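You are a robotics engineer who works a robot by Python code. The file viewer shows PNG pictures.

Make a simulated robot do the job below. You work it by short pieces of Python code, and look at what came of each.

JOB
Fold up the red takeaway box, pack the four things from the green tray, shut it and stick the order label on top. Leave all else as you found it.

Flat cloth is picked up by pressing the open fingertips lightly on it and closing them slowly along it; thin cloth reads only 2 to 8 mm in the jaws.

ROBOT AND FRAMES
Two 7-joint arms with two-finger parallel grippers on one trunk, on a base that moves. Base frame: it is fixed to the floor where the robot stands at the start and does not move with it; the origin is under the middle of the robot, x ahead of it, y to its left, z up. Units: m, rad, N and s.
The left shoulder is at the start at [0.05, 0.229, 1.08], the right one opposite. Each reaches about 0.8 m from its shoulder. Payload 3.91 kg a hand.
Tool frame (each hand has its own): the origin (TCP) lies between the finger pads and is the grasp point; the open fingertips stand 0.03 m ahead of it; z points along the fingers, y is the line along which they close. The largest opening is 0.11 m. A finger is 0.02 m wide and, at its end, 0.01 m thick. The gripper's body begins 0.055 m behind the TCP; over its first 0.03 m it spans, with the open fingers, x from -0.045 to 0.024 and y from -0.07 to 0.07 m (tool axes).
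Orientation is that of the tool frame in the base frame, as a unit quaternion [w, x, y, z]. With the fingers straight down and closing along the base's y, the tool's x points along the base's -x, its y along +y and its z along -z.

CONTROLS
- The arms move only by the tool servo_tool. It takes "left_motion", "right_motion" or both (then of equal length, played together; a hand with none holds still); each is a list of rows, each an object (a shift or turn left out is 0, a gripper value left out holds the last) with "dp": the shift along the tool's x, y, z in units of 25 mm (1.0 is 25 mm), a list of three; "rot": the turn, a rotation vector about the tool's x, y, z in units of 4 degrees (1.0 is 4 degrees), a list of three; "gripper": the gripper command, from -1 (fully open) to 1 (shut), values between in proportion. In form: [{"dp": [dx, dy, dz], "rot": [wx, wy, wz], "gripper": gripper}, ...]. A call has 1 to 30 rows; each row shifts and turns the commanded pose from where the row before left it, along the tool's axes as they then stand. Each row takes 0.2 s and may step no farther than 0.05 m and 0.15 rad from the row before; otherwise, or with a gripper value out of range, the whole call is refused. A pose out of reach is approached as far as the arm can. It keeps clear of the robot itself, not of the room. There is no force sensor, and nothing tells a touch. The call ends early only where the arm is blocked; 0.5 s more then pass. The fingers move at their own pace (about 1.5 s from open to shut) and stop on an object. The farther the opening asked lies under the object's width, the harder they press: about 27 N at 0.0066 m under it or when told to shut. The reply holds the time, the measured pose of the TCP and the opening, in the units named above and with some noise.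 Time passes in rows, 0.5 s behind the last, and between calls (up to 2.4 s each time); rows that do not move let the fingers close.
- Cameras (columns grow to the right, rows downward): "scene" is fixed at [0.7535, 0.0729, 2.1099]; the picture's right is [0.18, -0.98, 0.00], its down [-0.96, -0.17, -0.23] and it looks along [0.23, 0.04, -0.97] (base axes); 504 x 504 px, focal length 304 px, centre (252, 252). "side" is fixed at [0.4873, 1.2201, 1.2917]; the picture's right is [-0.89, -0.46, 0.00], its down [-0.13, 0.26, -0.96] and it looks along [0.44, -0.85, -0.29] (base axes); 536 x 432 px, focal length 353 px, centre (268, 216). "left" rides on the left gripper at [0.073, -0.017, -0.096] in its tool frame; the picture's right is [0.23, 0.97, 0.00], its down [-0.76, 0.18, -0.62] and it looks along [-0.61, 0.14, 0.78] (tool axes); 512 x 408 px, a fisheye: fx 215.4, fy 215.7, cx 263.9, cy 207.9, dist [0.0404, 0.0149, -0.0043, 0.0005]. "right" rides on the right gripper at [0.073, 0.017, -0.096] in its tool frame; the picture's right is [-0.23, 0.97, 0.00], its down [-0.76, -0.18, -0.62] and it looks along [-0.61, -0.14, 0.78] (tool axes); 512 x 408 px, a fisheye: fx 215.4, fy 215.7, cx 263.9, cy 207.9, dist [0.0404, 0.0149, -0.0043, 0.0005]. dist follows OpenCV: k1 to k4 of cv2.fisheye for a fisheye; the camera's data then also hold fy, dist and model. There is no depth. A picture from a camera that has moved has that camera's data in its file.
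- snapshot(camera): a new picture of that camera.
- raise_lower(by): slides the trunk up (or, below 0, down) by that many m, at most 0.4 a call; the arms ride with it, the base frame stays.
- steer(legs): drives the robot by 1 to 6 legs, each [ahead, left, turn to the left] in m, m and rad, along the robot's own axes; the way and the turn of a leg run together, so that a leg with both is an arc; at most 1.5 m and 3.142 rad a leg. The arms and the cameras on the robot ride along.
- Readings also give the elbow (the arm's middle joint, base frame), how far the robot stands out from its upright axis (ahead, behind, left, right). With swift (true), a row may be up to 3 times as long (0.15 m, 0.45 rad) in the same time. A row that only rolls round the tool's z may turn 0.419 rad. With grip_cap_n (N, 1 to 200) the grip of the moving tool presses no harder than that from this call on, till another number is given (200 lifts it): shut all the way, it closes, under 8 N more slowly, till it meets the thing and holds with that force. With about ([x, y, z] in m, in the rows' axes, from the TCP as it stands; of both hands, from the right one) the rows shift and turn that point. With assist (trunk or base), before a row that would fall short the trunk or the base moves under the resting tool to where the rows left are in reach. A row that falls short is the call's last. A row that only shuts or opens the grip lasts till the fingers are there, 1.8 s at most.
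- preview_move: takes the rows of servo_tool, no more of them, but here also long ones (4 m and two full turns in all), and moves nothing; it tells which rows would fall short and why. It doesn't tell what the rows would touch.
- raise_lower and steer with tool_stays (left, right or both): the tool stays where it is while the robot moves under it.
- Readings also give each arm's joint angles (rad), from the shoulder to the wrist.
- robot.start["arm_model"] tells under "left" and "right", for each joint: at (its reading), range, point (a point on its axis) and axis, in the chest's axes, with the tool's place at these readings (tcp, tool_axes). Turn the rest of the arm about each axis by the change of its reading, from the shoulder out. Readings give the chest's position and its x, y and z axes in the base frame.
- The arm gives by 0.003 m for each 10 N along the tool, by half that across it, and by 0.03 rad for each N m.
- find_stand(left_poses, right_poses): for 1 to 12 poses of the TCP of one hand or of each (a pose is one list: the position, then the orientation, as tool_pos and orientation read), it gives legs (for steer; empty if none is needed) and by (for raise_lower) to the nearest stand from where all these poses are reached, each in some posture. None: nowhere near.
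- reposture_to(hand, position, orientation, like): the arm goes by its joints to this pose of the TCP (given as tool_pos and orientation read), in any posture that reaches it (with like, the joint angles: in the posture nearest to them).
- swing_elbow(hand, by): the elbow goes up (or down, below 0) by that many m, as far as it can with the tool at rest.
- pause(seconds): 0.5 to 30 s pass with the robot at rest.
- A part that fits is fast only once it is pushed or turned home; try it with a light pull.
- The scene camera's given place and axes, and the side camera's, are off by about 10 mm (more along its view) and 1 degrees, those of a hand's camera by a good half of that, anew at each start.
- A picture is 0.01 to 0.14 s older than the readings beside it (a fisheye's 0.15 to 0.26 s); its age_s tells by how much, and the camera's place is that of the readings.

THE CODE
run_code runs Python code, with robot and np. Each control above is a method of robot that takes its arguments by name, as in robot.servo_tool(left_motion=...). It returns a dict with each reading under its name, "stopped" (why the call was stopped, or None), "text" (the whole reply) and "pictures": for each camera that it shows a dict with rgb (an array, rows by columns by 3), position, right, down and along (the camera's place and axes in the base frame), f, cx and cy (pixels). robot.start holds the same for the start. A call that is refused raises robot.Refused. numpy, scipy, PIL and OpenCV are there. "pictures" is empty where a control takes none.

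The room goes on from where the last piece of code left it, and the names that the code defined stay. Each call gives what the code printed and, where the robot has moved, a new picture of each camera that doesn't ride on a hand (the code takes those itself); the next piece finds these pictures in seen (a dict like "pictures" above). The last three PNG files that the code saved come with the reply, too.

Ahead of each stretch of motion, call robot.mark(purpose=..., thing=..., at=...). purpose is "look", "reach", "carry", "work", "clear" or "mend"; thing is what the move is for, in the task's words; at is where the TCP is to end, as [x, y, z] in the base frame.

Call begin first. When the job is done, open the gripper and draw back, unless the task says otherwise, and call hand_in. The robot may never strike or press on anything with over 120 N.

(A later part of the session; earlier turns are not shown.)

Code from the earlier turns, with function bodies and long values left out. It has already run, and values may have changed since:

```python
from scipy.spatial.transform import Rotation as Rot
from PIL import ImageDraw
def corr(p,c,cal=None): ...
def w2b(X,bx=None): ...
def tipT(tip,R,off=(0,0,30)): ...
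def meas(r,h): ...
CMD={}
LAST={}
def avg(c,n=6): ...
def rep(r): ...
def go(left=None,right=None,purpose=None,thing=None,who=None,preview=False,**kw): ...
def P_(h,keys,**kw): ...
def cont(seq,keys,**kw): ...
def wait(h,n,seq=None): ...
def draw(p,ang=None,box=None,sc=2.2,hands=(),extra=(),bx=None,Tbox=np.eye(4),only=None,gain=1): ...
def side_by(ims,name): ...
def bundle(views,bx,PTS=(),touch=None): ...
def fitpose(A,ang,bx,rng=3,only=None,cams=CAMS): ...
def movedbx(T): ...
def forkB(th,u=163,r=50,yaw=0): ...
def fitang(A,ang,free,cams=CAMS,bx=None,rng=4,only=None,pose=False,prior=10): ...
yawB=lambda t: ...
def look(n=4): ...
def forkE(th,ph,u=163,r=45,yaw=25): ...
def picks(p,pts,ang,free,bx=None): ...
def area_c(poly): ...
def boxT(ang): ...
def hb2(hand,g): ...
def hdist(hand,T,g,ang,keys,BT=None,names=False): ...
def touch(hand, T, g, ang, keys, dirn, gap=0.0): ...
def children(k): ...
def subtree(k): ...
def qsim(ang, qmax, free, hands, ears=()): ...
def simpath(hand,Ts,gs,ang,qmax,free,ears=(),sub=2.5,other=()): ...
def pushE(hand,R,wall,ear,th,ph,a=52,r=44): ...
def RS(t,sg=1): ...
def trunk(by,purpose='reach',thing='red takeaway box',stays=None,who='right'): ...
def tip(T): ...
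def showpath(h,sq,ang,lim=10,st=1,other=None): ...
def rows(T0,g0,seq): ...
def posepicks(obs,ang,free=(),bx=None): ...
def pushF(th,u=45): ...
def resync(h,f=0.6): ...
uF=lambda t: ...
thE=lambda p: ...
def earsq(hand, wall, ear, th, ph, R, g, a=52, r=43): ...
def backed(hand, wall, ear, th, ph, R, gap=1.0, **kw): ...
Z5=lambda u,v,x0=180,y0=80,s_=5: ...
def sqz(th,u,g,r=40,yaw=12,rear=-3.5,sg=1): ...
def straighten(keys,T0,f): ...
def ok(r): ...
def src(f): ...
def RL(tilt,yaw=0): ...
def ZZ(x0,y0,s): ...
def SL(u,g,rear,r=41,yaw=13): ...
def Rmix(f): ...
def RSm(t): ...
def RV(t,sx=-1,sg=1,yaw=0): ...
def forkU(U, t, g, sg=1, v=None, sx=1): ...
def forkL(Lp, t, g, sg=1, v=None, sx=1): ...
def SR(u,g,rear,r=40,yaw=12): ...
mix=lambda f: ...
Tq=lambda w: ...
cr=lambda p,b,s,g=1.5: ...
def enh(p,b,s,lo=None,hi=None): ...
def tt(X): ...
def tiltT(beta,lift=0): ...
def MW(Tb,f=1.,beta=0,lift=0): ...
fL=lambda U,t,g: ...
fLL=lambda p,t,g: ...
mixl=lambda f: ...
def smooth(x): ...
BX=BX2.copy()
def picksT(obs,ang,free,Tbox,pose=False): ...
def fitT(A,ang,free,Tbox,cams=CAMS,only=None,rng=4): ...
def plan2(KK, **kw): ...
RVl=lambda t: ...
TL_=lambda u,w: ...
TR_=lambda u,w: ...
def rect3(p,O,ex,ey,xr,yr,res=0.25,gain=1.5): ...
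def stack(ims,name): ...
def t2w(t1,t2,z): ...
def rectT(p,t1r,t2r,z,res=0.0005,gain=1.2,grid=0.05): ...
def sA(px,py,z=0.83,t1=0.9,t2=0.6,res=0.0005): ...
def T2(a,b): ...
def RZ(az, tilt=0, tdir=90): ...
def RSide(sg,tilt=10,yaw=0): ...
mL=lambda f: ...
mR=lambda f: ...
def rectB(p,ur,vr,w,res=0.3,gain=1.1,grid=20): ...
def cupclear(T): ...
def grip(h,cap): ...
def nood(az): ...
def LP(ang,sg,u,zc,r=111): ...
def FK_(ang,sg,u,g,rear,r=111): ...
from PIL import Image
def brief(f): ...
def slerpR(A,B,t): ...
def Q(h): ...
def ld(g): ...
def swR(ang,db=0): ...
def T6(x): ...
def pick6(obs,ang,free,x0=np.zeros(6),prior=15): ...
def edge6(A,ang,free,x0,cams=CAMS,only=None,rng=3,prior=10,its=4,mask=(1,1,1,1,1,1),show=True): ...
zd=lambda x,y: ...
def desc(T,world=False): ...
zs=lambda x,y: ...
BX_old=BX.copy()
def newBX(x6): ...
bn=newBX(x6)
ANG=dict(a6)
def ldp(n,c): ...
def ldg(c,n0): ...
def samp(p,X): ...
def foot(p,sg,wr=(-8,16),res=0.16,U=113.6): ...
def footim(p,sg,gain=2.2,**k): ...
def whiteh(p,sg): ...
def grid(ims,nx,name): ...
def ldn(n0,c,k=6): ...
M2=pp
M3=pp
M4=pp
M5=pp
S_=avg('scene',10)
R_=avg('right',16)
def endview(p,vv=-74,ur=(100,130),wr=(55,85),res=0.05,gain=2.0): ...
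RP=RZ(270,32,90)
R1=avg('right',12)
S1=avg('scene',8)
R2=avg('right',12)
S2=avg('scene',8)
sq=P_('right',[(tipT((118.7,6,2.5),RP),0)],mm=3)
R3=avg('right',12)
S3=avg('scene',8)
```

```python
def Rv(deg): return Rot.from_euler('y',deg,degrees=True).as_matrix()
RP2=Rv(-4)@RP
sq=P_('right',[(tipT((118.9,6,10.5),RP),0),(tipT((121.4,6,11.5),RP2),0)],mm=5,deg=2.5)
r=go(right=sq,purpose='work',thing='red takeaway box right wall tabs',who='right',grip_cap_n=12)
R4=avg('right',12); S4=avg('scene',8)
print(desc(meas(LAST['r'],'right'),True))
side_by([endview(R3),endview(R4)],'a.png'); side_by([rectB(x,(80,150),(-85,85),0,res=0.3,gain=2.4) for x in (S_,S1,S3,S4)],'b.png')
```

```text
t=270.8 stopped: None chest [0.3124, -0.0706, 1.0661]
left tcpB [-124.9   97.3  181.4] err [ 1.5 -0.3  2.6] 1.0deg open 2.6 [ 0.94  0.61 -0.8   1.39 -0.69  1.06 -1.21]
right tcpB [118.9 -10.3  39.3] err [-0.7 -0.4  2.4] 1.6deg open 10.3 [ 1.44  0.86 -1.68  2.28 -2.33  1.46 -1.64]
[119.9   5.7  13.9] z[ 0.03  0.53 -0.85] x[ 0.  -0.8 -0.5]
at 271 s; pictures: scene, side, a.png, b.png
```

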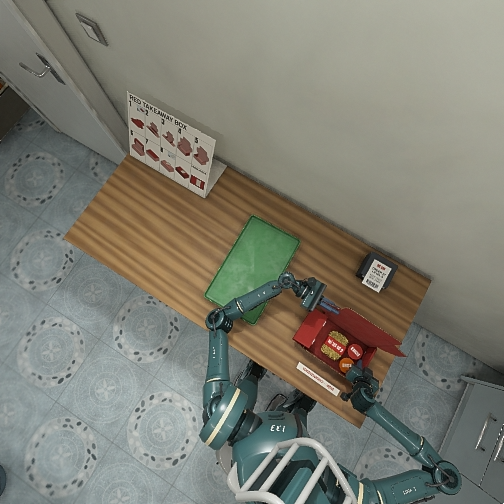

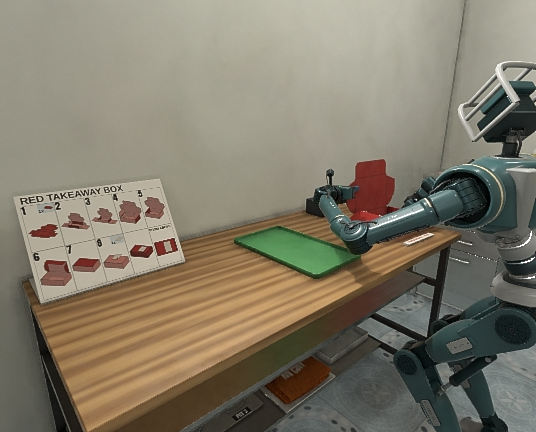

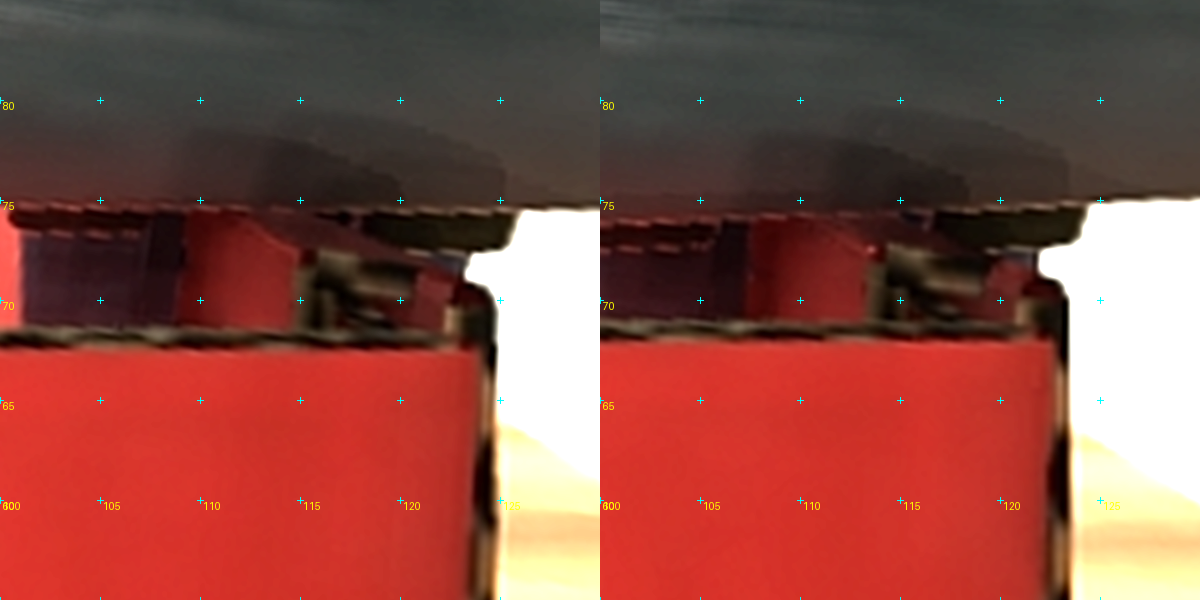

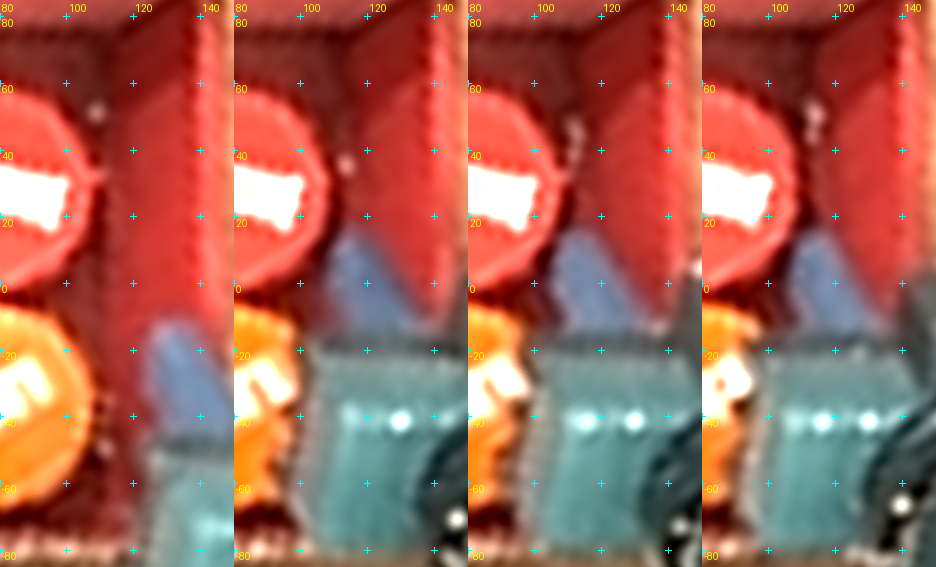

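```python
sq=P_('right',[(tipT((121.4,6,-1),RP2),0)],mm=4)
r=go(right=sq,purpose='work',thing='red takeaway box right wall tabs',who='right')
R5=avg('right',12); S5=avg('scene',8)
print(desc(meas(LAST['r'],'right'),True))
side_by([endview(R4),endview(R5)],'a.png'); side_by([rectB(x,(80,150),(-85,85),0,res=0.3,gain=2.4) for x in (S_,S3,S4,S5)],'b.png')
side_by([cr(R4,(160,180,300,320),4.2,2.2),cr(R5,(160,180,300,320),4.2,2.2)],'c.png')
```

```text
t=271.9 stopped: None chest [0.3117, -0.0694, 1.0666]
left tcpB [-126.2   96.1  180.3] err [ 0.2 -1.6  1.5] 1.0deg open 2.6 [ 0.94  0.61 -0.8   1.39 -0.69  1.05 -1.21]
right tcpB [118.9 -10.1  38.6] err [-0.8 -0.2 14.2] 1.9deg open 10.4 [ 1.44  0.86 -1.68  2.28 -2.33  1.46 -1.64]
[119.7   5.8  13.2] z[ 0.03  0.53 -0.85] x[ 0.  -0.8 -0.5]
at 272 s; pictures: scene, side, a.png, b.png, c.png
```

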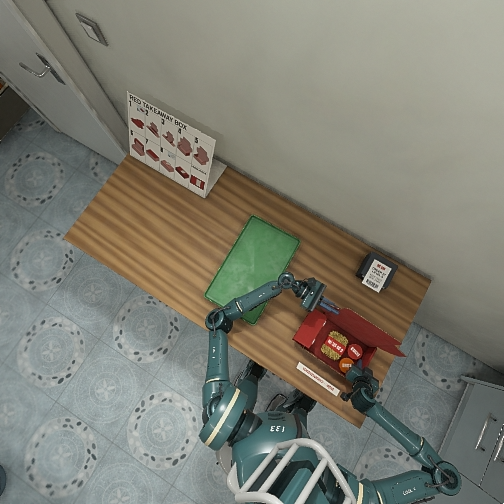

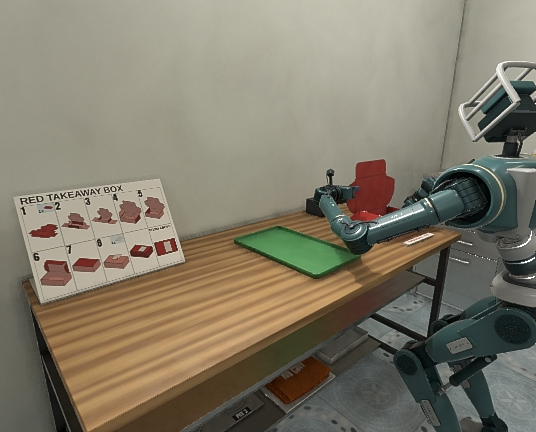

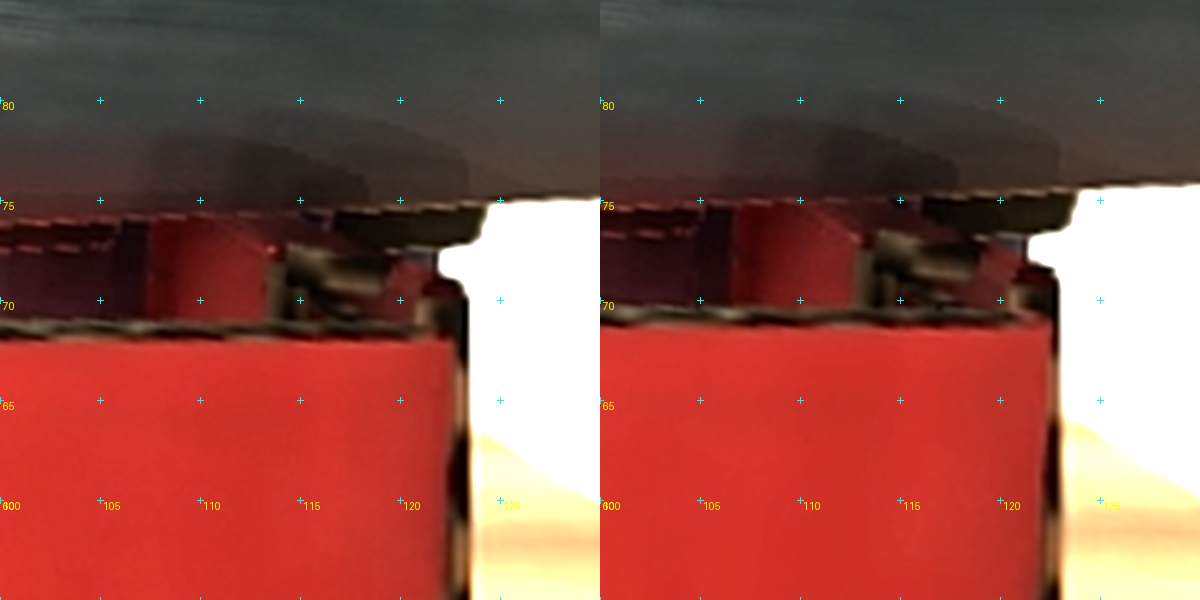

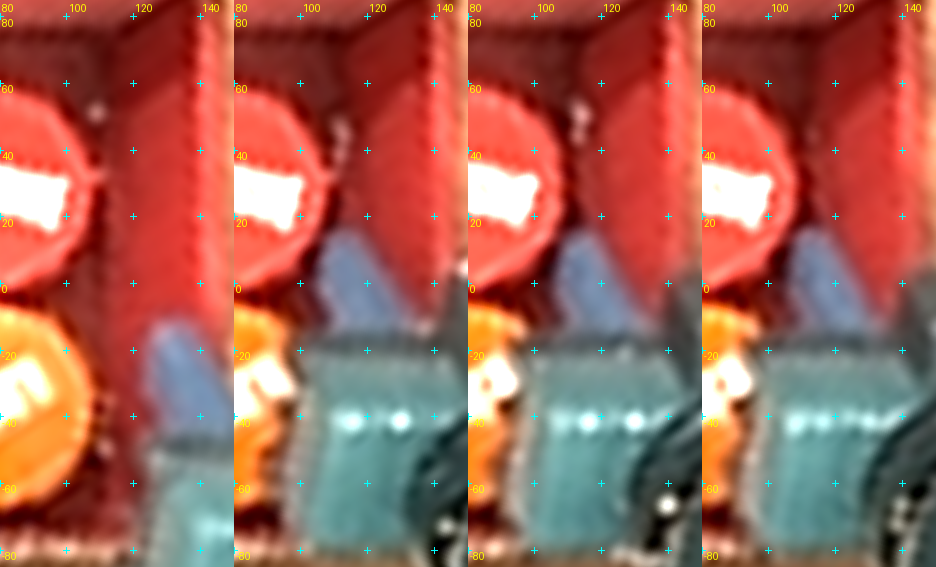

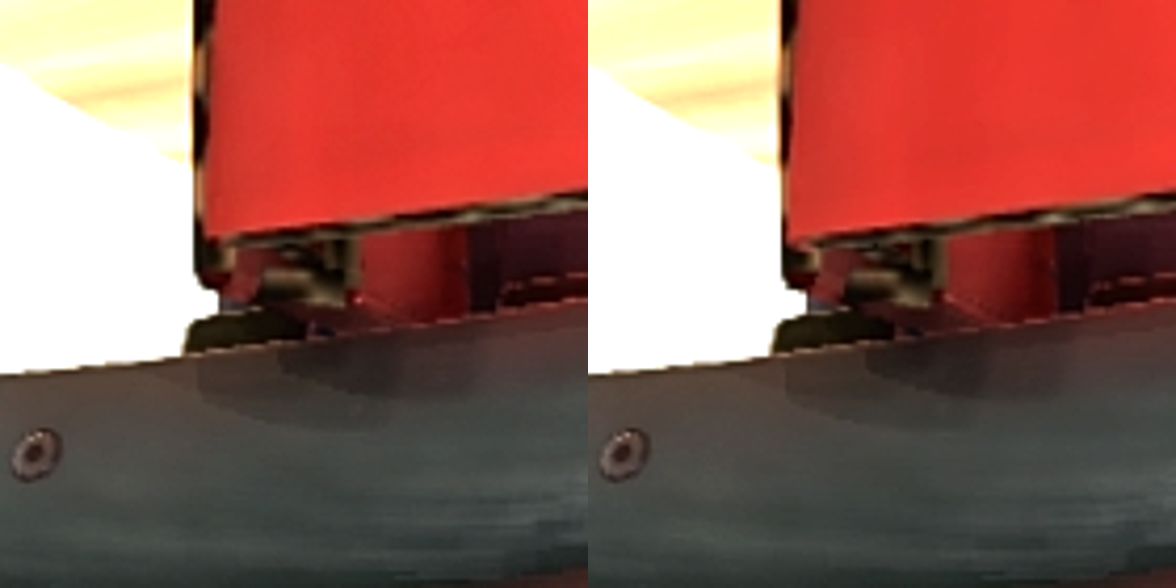

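```python
r=go(right=[(CMD['right'],0.)]*3,purpose='work',thing='red takeaway box right wall tabs',who='right',grip_cap_n=4)
R6=avg('right',12); S6=avg('scene',8)
print(desc(meas(LAST['r'],'right'),True))
side_by([endview(R5),endview(R6)],'a.png'); side_by([rectB(x,(80,150),(-85,85),0,res=0.3,gain=2.4) for x in (S_,S4,S5,S6)],'b.png')
side_by([cr(R5,(160,180,300,320),4.2,2.2),cr(R6,(160,180,300,320),4.2,2.2)],'c.png')
```

```text
t=272.6 stopped: None chest [0.3118, -0.0695, 1.0663]
left tcpB [-126.1   96.   180.5] err [ 0.2 -1.7  1.7] 0.9deg open 2.6 [ 0.94  0.61 -0.8   1.39 -0.69  1.05 -1.21]
right tcpB [118.9  -9.3  36.9] err [-0.7  0.6 12.5] 1.4deg open 11.2 [ 1.44  0.85 -1.68  2.27 -2.33  1.46 -1.65]
[120.    6.4  11.4] z[ 0.03  0.53 -0.85] x[ 0.  -0.9 -0.5]
at 273 s; pictures: scene, side, a.png, b.png, c.png
```

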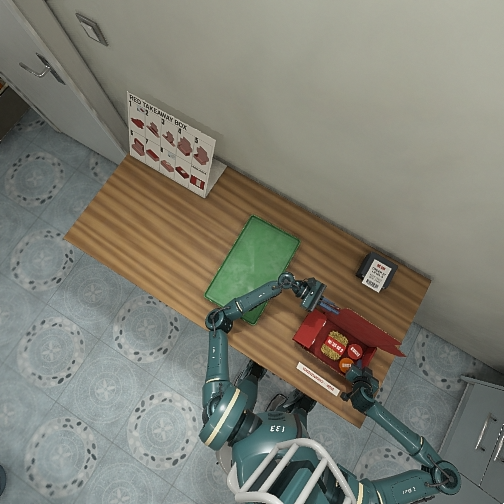

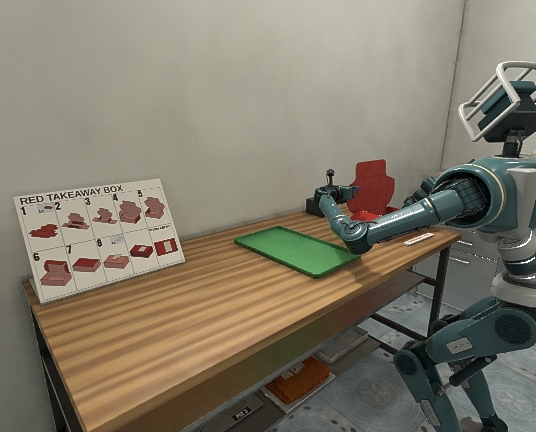

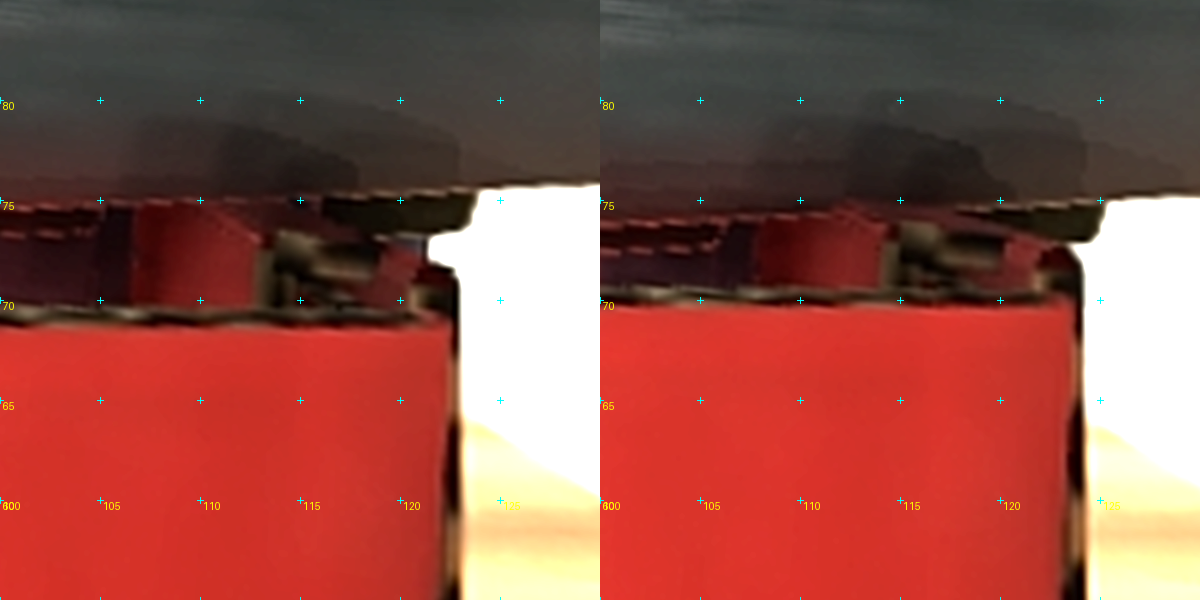

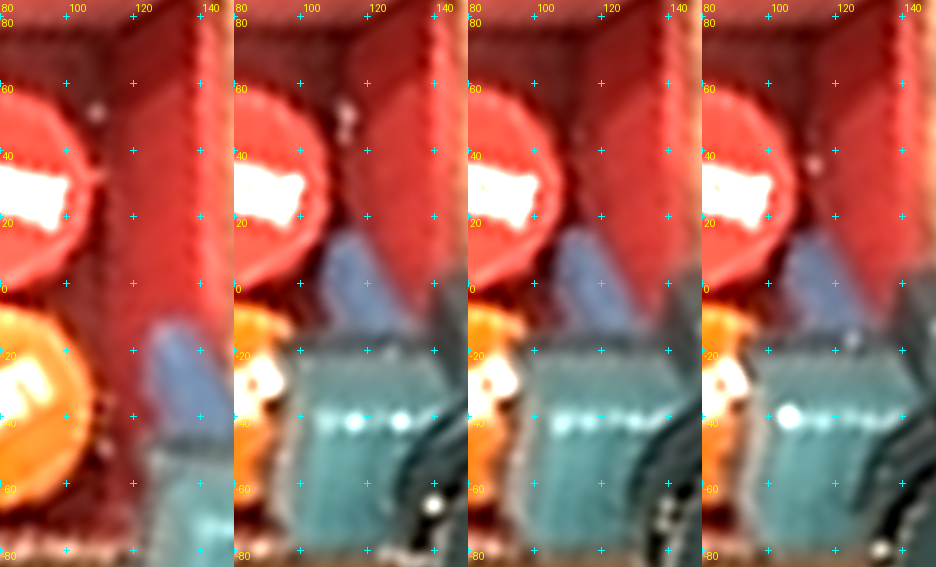

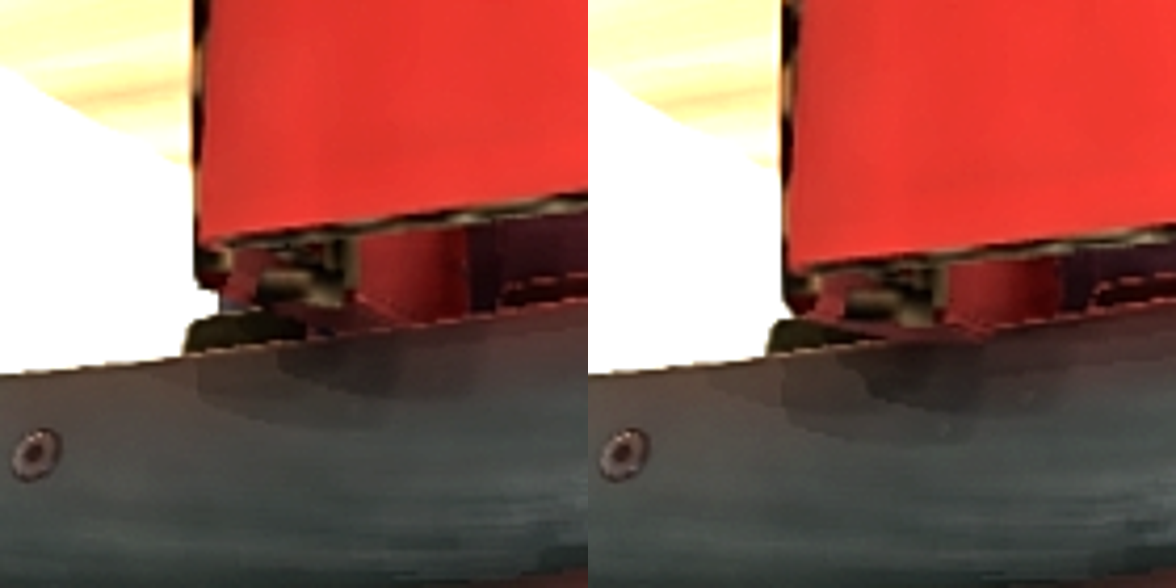

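```python
for p_ in (R_,R1,R6,M4['right']): print(np.round(w2b(np.array(corr(p_,'right')['position'])),1))
pp=look(6); M6=pp
A2_={'right':M4['right']}
for nm,A_ in (('M4',M4),('M3',M3),('M2',M2),('M5',M5)):
    print(nm,end=' '); edge6(A_,ANG,['F','B','eFL','eBL'],[1.5,0,0,0,0,0],cams=['right'],prior=6,mask=(1,1,1,0,0,1),only=['base','F','B','eFL','eBL','oR'])
side_by([cr(R6,(130,0,300,300),3.5,2.2),cr(M4['right'],(370,20,512,330),3.4,2.2)],'a.png')
BX[:]=BX_old; p_=ldg('right',1767); p2_=ldg('right',1376); BX[:]=bn
side_by([cr(p_,(150,170,300,290),4,1.8),cr(p2_,(150,110,300,230),4,1.8)],'b.png')
```

```text
[  98.3 -153.5  157.1]
[ 101.7 -123.6   87.7]
[ 101.5 -122.4   80.1]
[-24.6 -77.9 132.4]
M4 [62] rms 0.76 [-2.5 -2.6 -1.   0.   0.   0.4] {'F': 89.8, 'B': 84.3, 'eFL': 89.3, 'eBL': 91.1}
M3 [35] rms 1.17 [0.8 5.8 1.3 0.  0.  0.3] {'F': 84.4, 'B': 82.6, 'eFL': 94.5, 'eBL': 90.0}
M2 [21] rms 0.37 [59.9 -6.  -8.4  0.   0.  -0.3] {'F': 88.0, 'B': 82.5, 'eFL': 90.0, 'eBL': 89.8}
M5 [49] rms 0.59 [ 2.5  1.5 -1.2  0.   0.   0.5] {'F': 84.1, 'B': 81.4, 'eFL': 90.0, 'eBL': 88.6}
at 273 s; pictures: a.png, b.png
```

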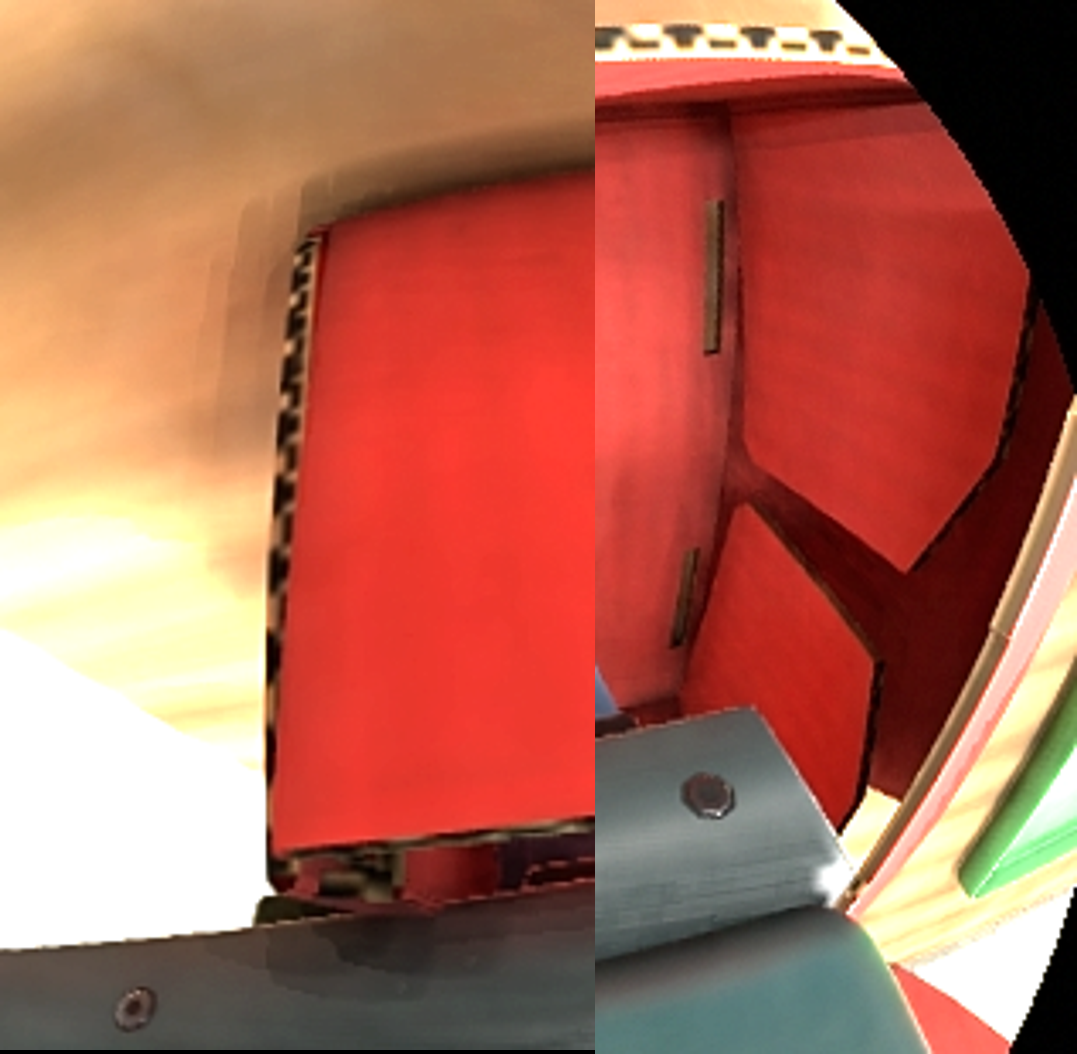

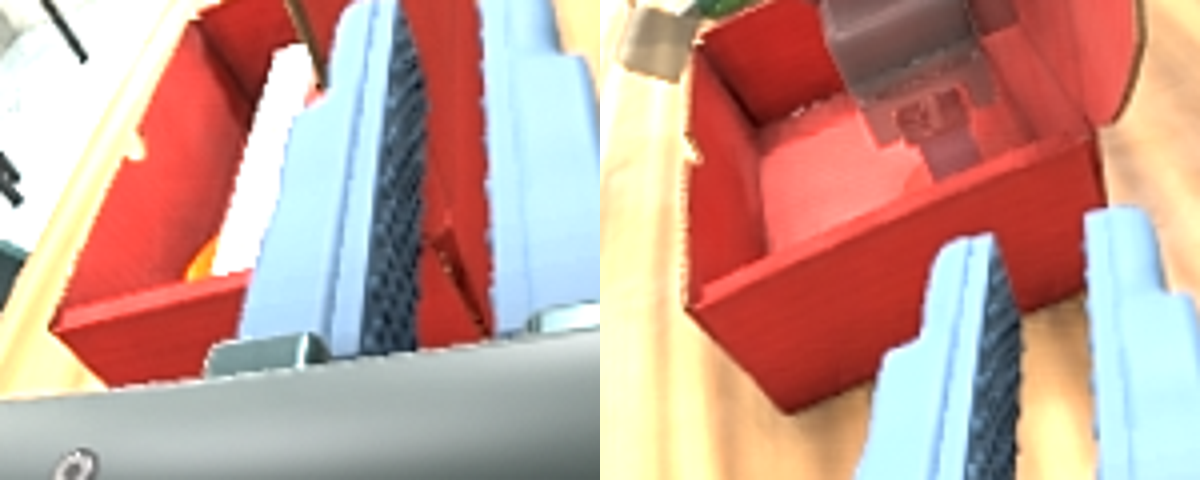

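```python
def sideview(p,U,vr=(-100,100),wr=(-10,90),res=0.17,gain=2.0):
    v=np.arange(vr[0],vr[1],res); w=np.arange(wr[1],wr[0],-res); V,W=np.meshgrid(v,w); I=samp(p,np.stack([np.full_like(V,U),V,W],-1))
    im=Image.fromarray(np.clip(I*gain,0,255).astype(np.uint8)); d=ImageDraw.Draw(im)
    for a in range(vr[0],vr[1],10):
        for b in range(wr[0],wr[1],10):
            x,y=(a-vr[0])/res,(wr[1]-b)/res; d.line([(x-3,y),(x+3,y)],fill=(0,255,255)); d.line([(x,y-3),(x,y+3)],fill=(0,255,255))
            if b==wr[0]+10: d.text((x+3,y),str(a),fill=(255,255,0))
            if a==vr[0]: d.text((x+3,y),str(b),fill=(255,255,0))
    return im
sideview(M4['right'],-117).save('a.png'); sideview(M5['right'],-116).save('b.png')
```

```text
at 273 s; pictures: a.png, b.png
```

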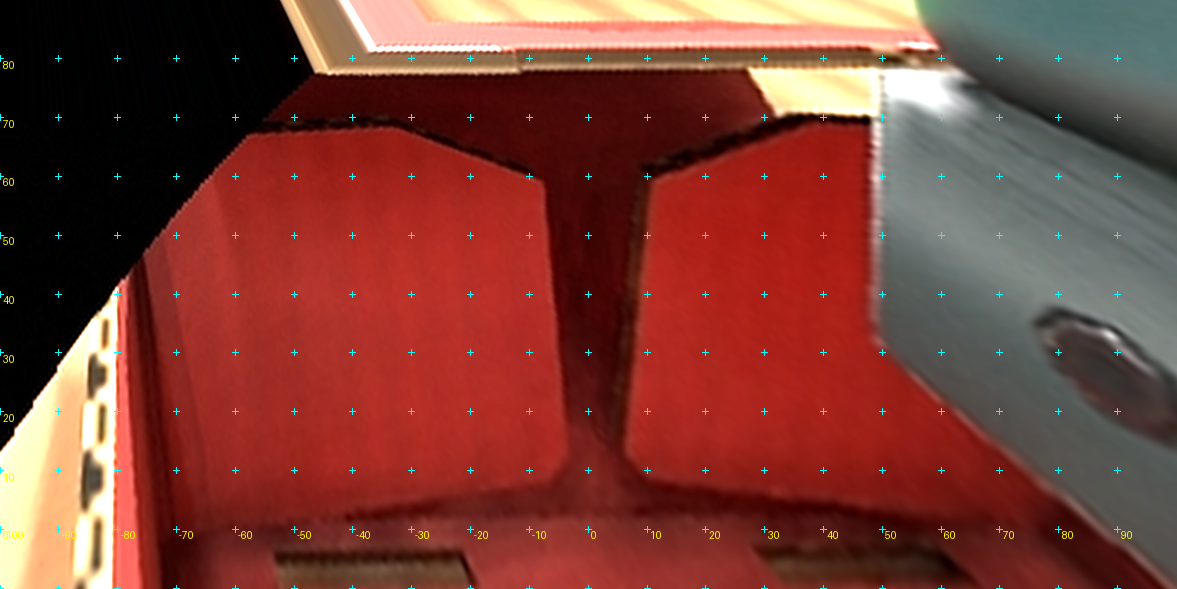

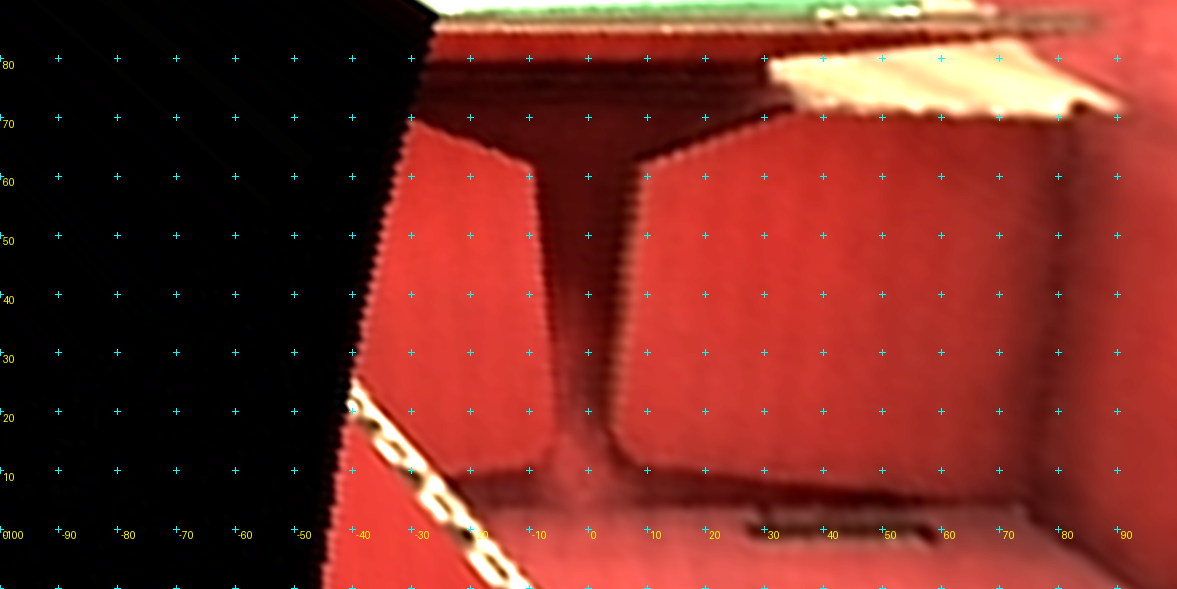

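```python
sq=P_('right',[(tipT((121.4,6,-6.5),RP2),0)],mm=3); sq=wait('right',4,sq)
r=go(right=sq,purpose='work',thing='red takeaway box right wall tabs',who='right')
R7=avg('right',12); S7=avg('scene',8)
print(desc(meas(LAST['r'],'right'),True))
side_by([endview(R6),endview(R7)],'a.png'); side_by([rectB(x,(80,150),(-85,85),0,res=0.3,gain=2.4) for x in (S_,S5,S6,S7)],'b.png')
side_by([cr(R6,(180,220,280,300),6,2.4),cr(R7,(180,220,280,300),6,2.4)],'c.png')
```

```text
t=274.3 stopped: None chest [0.3115, -0.0692, 1.0663]
left tcpB [-126.2   95.6  180.7] err [ 0.1 -2.   1.9] 0.9deg open 2.7 [ 0.94  0.61 -0.8   1.39 -0.69  1.05 -1.21]
right tcpB [118.3 -10.3  36. ] err [-1.4 -0.4 17.1] 1.9deg open 11.2 [ 1.44  0.85 -1.68  2.27 -2.32  1.46 -1.65]
[119.2   5.2  10.3] z[ 0.03  0.52 -0.86] x[ 0.  -0.9 -0.5]
at 274 s; pictures: scene, side, a.png, b.png, c.png
```

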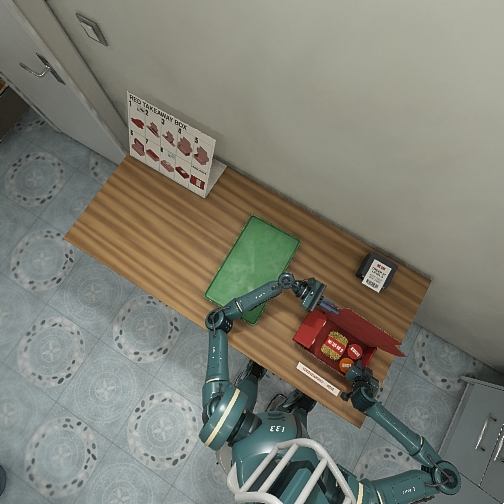

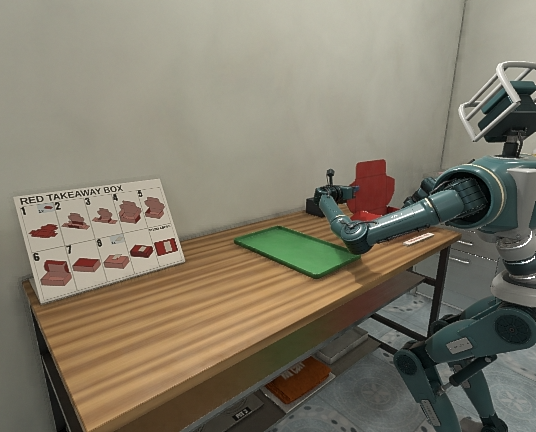

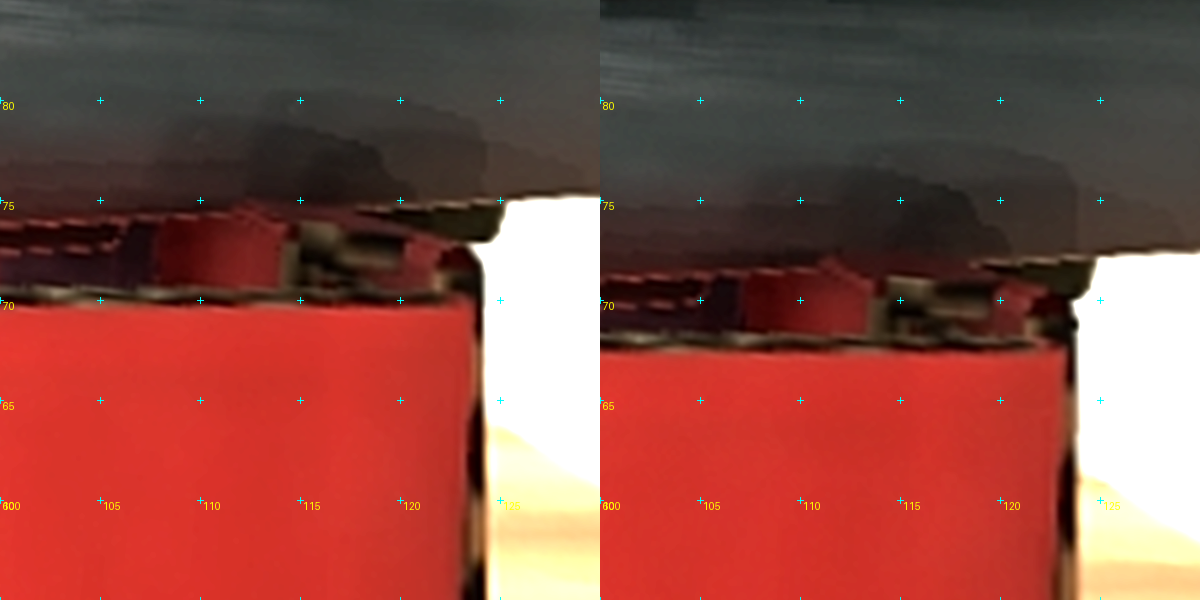

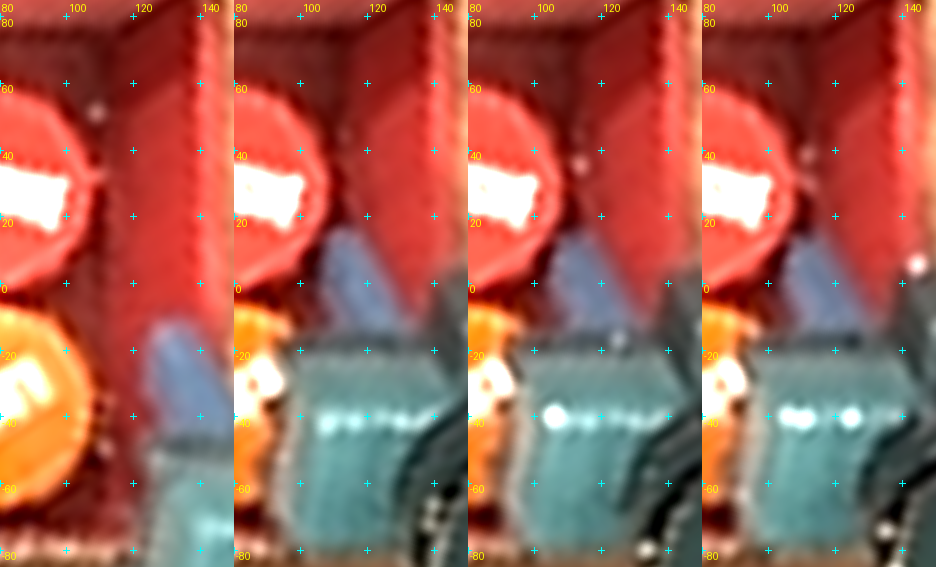

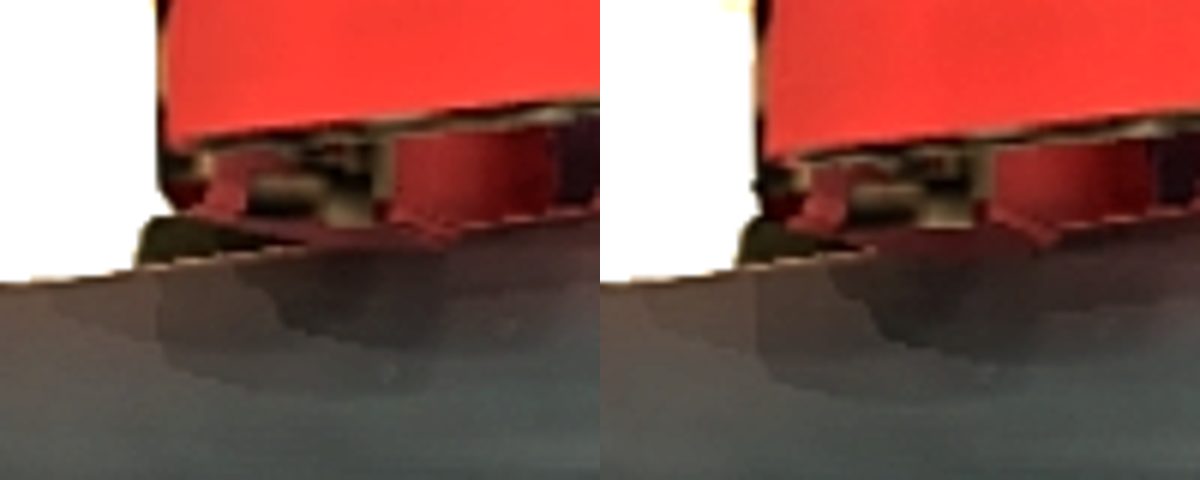

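```python
r=robot.pause(seconds=1.0); rep(r)
R8=avg('right',16)
def zoomw(p,g=2.6): return cr(p,(198,236,258,272),10,g)
stack([side_by2 for side_by2 in []] or [zoomw(R6),zoomw(R7),zoomw(R8)],'a.png')
stack([cr(R1,(198,200,258,236),10,2.6),cr(R2,(198,212,258,248),10,2.6),cr(R3,(198,224,258,260),10,2.6)],'b.png')
```

```text
t=275.3 stopped: None chest [0.3115, -0.0692, 1.0663]
left tcpB [-126.1   95.7  180.8] err [ 0.2 -2.   2. ] 0.9deg open 2.7 [ 0.94  0.61 -0.8   1.39 -0.69  1.05 -1.2 ]
right tcpB [118.3 -10.4  36. ] err [-1.3 -0.5 17.1] 1.9deg open 11.2 [ 1.44  0.85 -1.68  2.27 -2.32  1.46 -1.65]
at 275 s; pictures: scene, side, a.png, b.png
```

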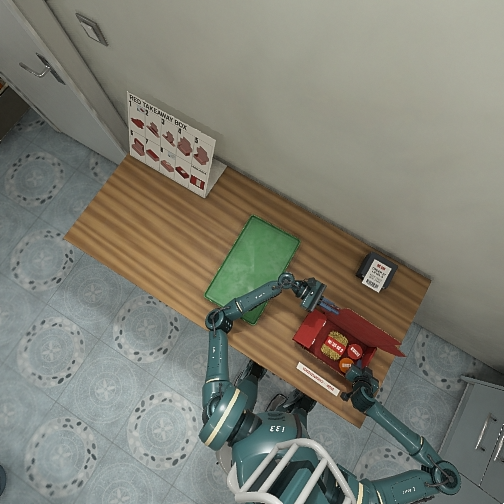

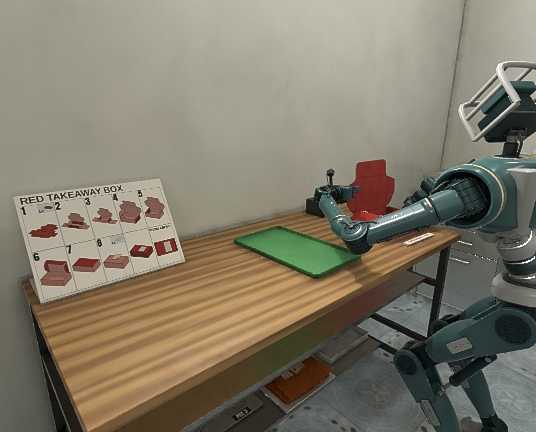

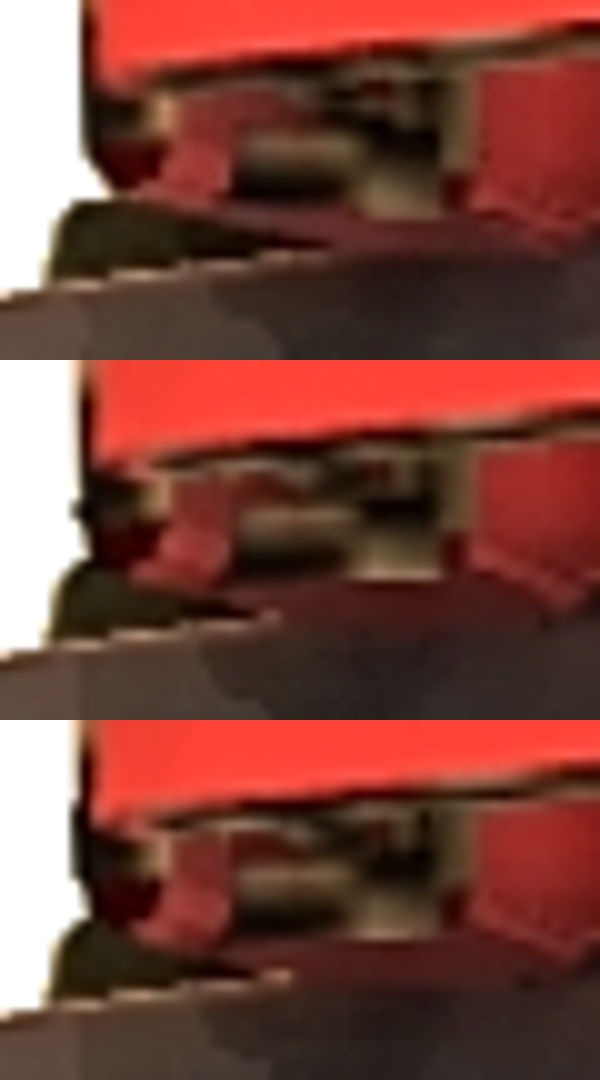

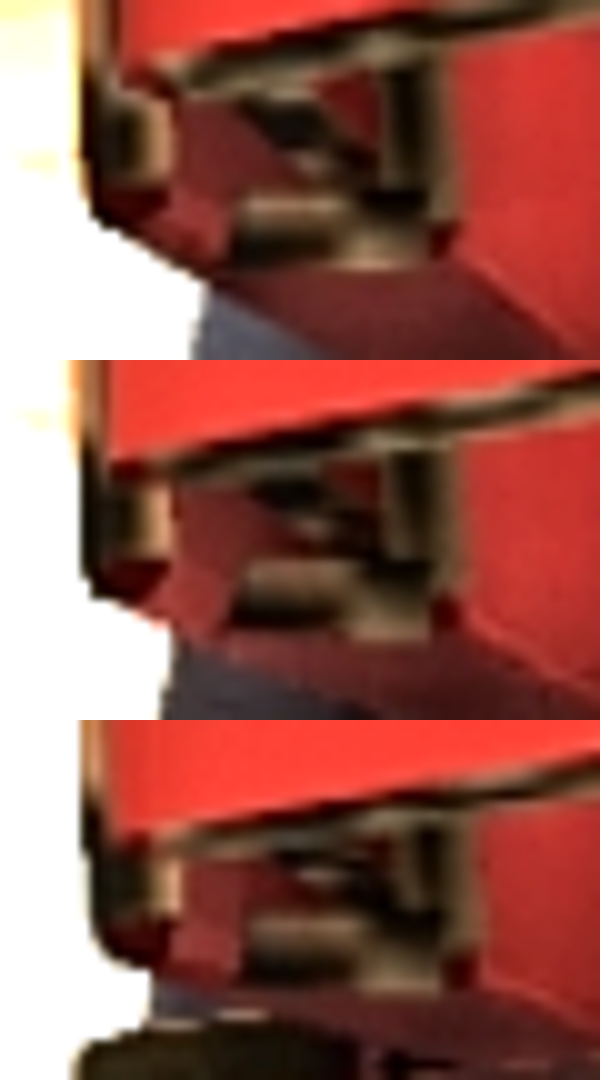

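```python
pp=look(6)
x6,a6=edge6(pp,dict(ANG,F=85,B=84.5),['B','lid','dL','tuck'],[1.5,0,0,0,0,0],prior=3,mask=(1,1,0,0,0,1),only=['base','F','B','lid','tuck','dR','dL','oR'],cams=['scene','side','left'])
print(desc(CMD['left'],True), desc(meas(LAST['r'],'left'),True))
ANG.update(F=85,B=84.5,lid=-0.5,dL=0)
print(tip(LP(ANG,-1,97,-1.3,109)),tip(T6(x6)@LP(a6,-1,97,-1.3,109)),tip(LP(ANG,-1,93,-1.3,35)),tip(T6(x6)@LP(a6,-1,93,-1.3,35)))
sqL=[(CMD['left'],18.)]
sqL=cont(sqL,[(LP(ANG,-1,96,-1.3,95),18,0.5),(LP(ANG,-1,94,-1.3,36),16)],mm=22,rnd=0.3)
showpath('left',sqL,ANG,lim=20)
```

```text
[123, 108, 135] rms 1.19 [1.  4.  0.  0.  0.  0.4] {'B': 86.1, 'lid': -2.1, 'dL': 4.3, 'tuck': -0.5}
[-96.4  99.1 178.8] z[ 1.    0.05 -0.  ] x[-0.   0.1  1. ] [-96.1  97.  181.2] z[1.   0.04 0.01] x[-0.   0.1  1. ]
[-97.      95.4137 178.9705] [-96.6711  96.6757 179.1357] [-93.      87.6786 105.3759] [-92.6141  88.9703 105.5411]
[-96.  99. 179.] 18 {'lid': 'f+:4', 'dL': 'f+:5'} tab 133.6 
[-96.  98. 175.] 18 {'lid': 'f+:5', 'dL': 'f+:6'} tab 129.4 
[-96.  95. 166.] 18 {'lid': 'f+:7', 'dL': 'body:6'} tab 121.2 
[-95.  92. 149.] 17 {'lid': 'f+:7', 'dL': 'body:5'} tab 103.8 
[-95.  90. 130.] 17 {'lid': 'f+:7', 'dL': 'body:5'} tab 84.5 
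[-94.  89. 114.] 16 {'lid': 'f+:7', 'iL': 'f+:19', 'dL': 'body:4'} tab 69.0 
[-94.  88. 106.] 16 {'lid': 'f+:7', 'iL': 'f+:11', 'dL': 'body:6'} tab 61.2
at 275 s; pictures: none, as the robot has not moved
```

```python
sqL=[(CMD['left'],18.)]
sqL=cont(sqL,[(LP(ANG,-1,96,-2.5,95),18,0.5),(LP(ANG,-1,94,-2.5,38),15)],mm=22,rnd=0.3); sqL+=[(sqL[-1][0],0.)]*2
sqR=P_('right',[(tipT((121.2,6,4.5),RP2),0)],mm=4)
r=go(left=sqL,right=sqR,purpose='mend',thing='red takeaway box back wall',who='left')
pp=look(6); R9=avg('right',12)
x6,a6=edge6(pp,ANG,['B','lid','dL','tuck'],[1.5,1,0,0,0,0],prior=3,mask=(1,1,0,0,0,1),only=['base','F','B','lid','tuck','dR','dL','oR'],cams=['scene','side','left'])
draw(pp['left'],a6,(60,0,460,320),2.5,Tbox=T6(x6)).save('a.png')
stack([zoomw(R8),zoomw(R9)],'b.png')
```

```text
t=278.0 stopped: None chest [0.3133, -0.07, 1.0666]
left tcpB [-122.1   88.1  110.6] err [ 1.9 -1.   2.4] 0.3deg open 2.7 [ 0.84  0.57 -0.81  1.3  -0.7   1.13 -1.36]
right tcpB [119.1 -10.2  36.2] err [-0.3 -0.3  6.3] 1.4deg open 11.2 [ 1.44  0.85 -1.68  2.27 -2.31  1.47 -1.65]
[147, 140, 135] rms 1.04 [ 0.6  3.8  0.   0.   0.  -0.5] {'B': 84.2, 'lid': 0.2, 'dL': 6.1, 'tuck': 3.5}
at 278 s; pictures: scene, side, a.png, b.png
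```

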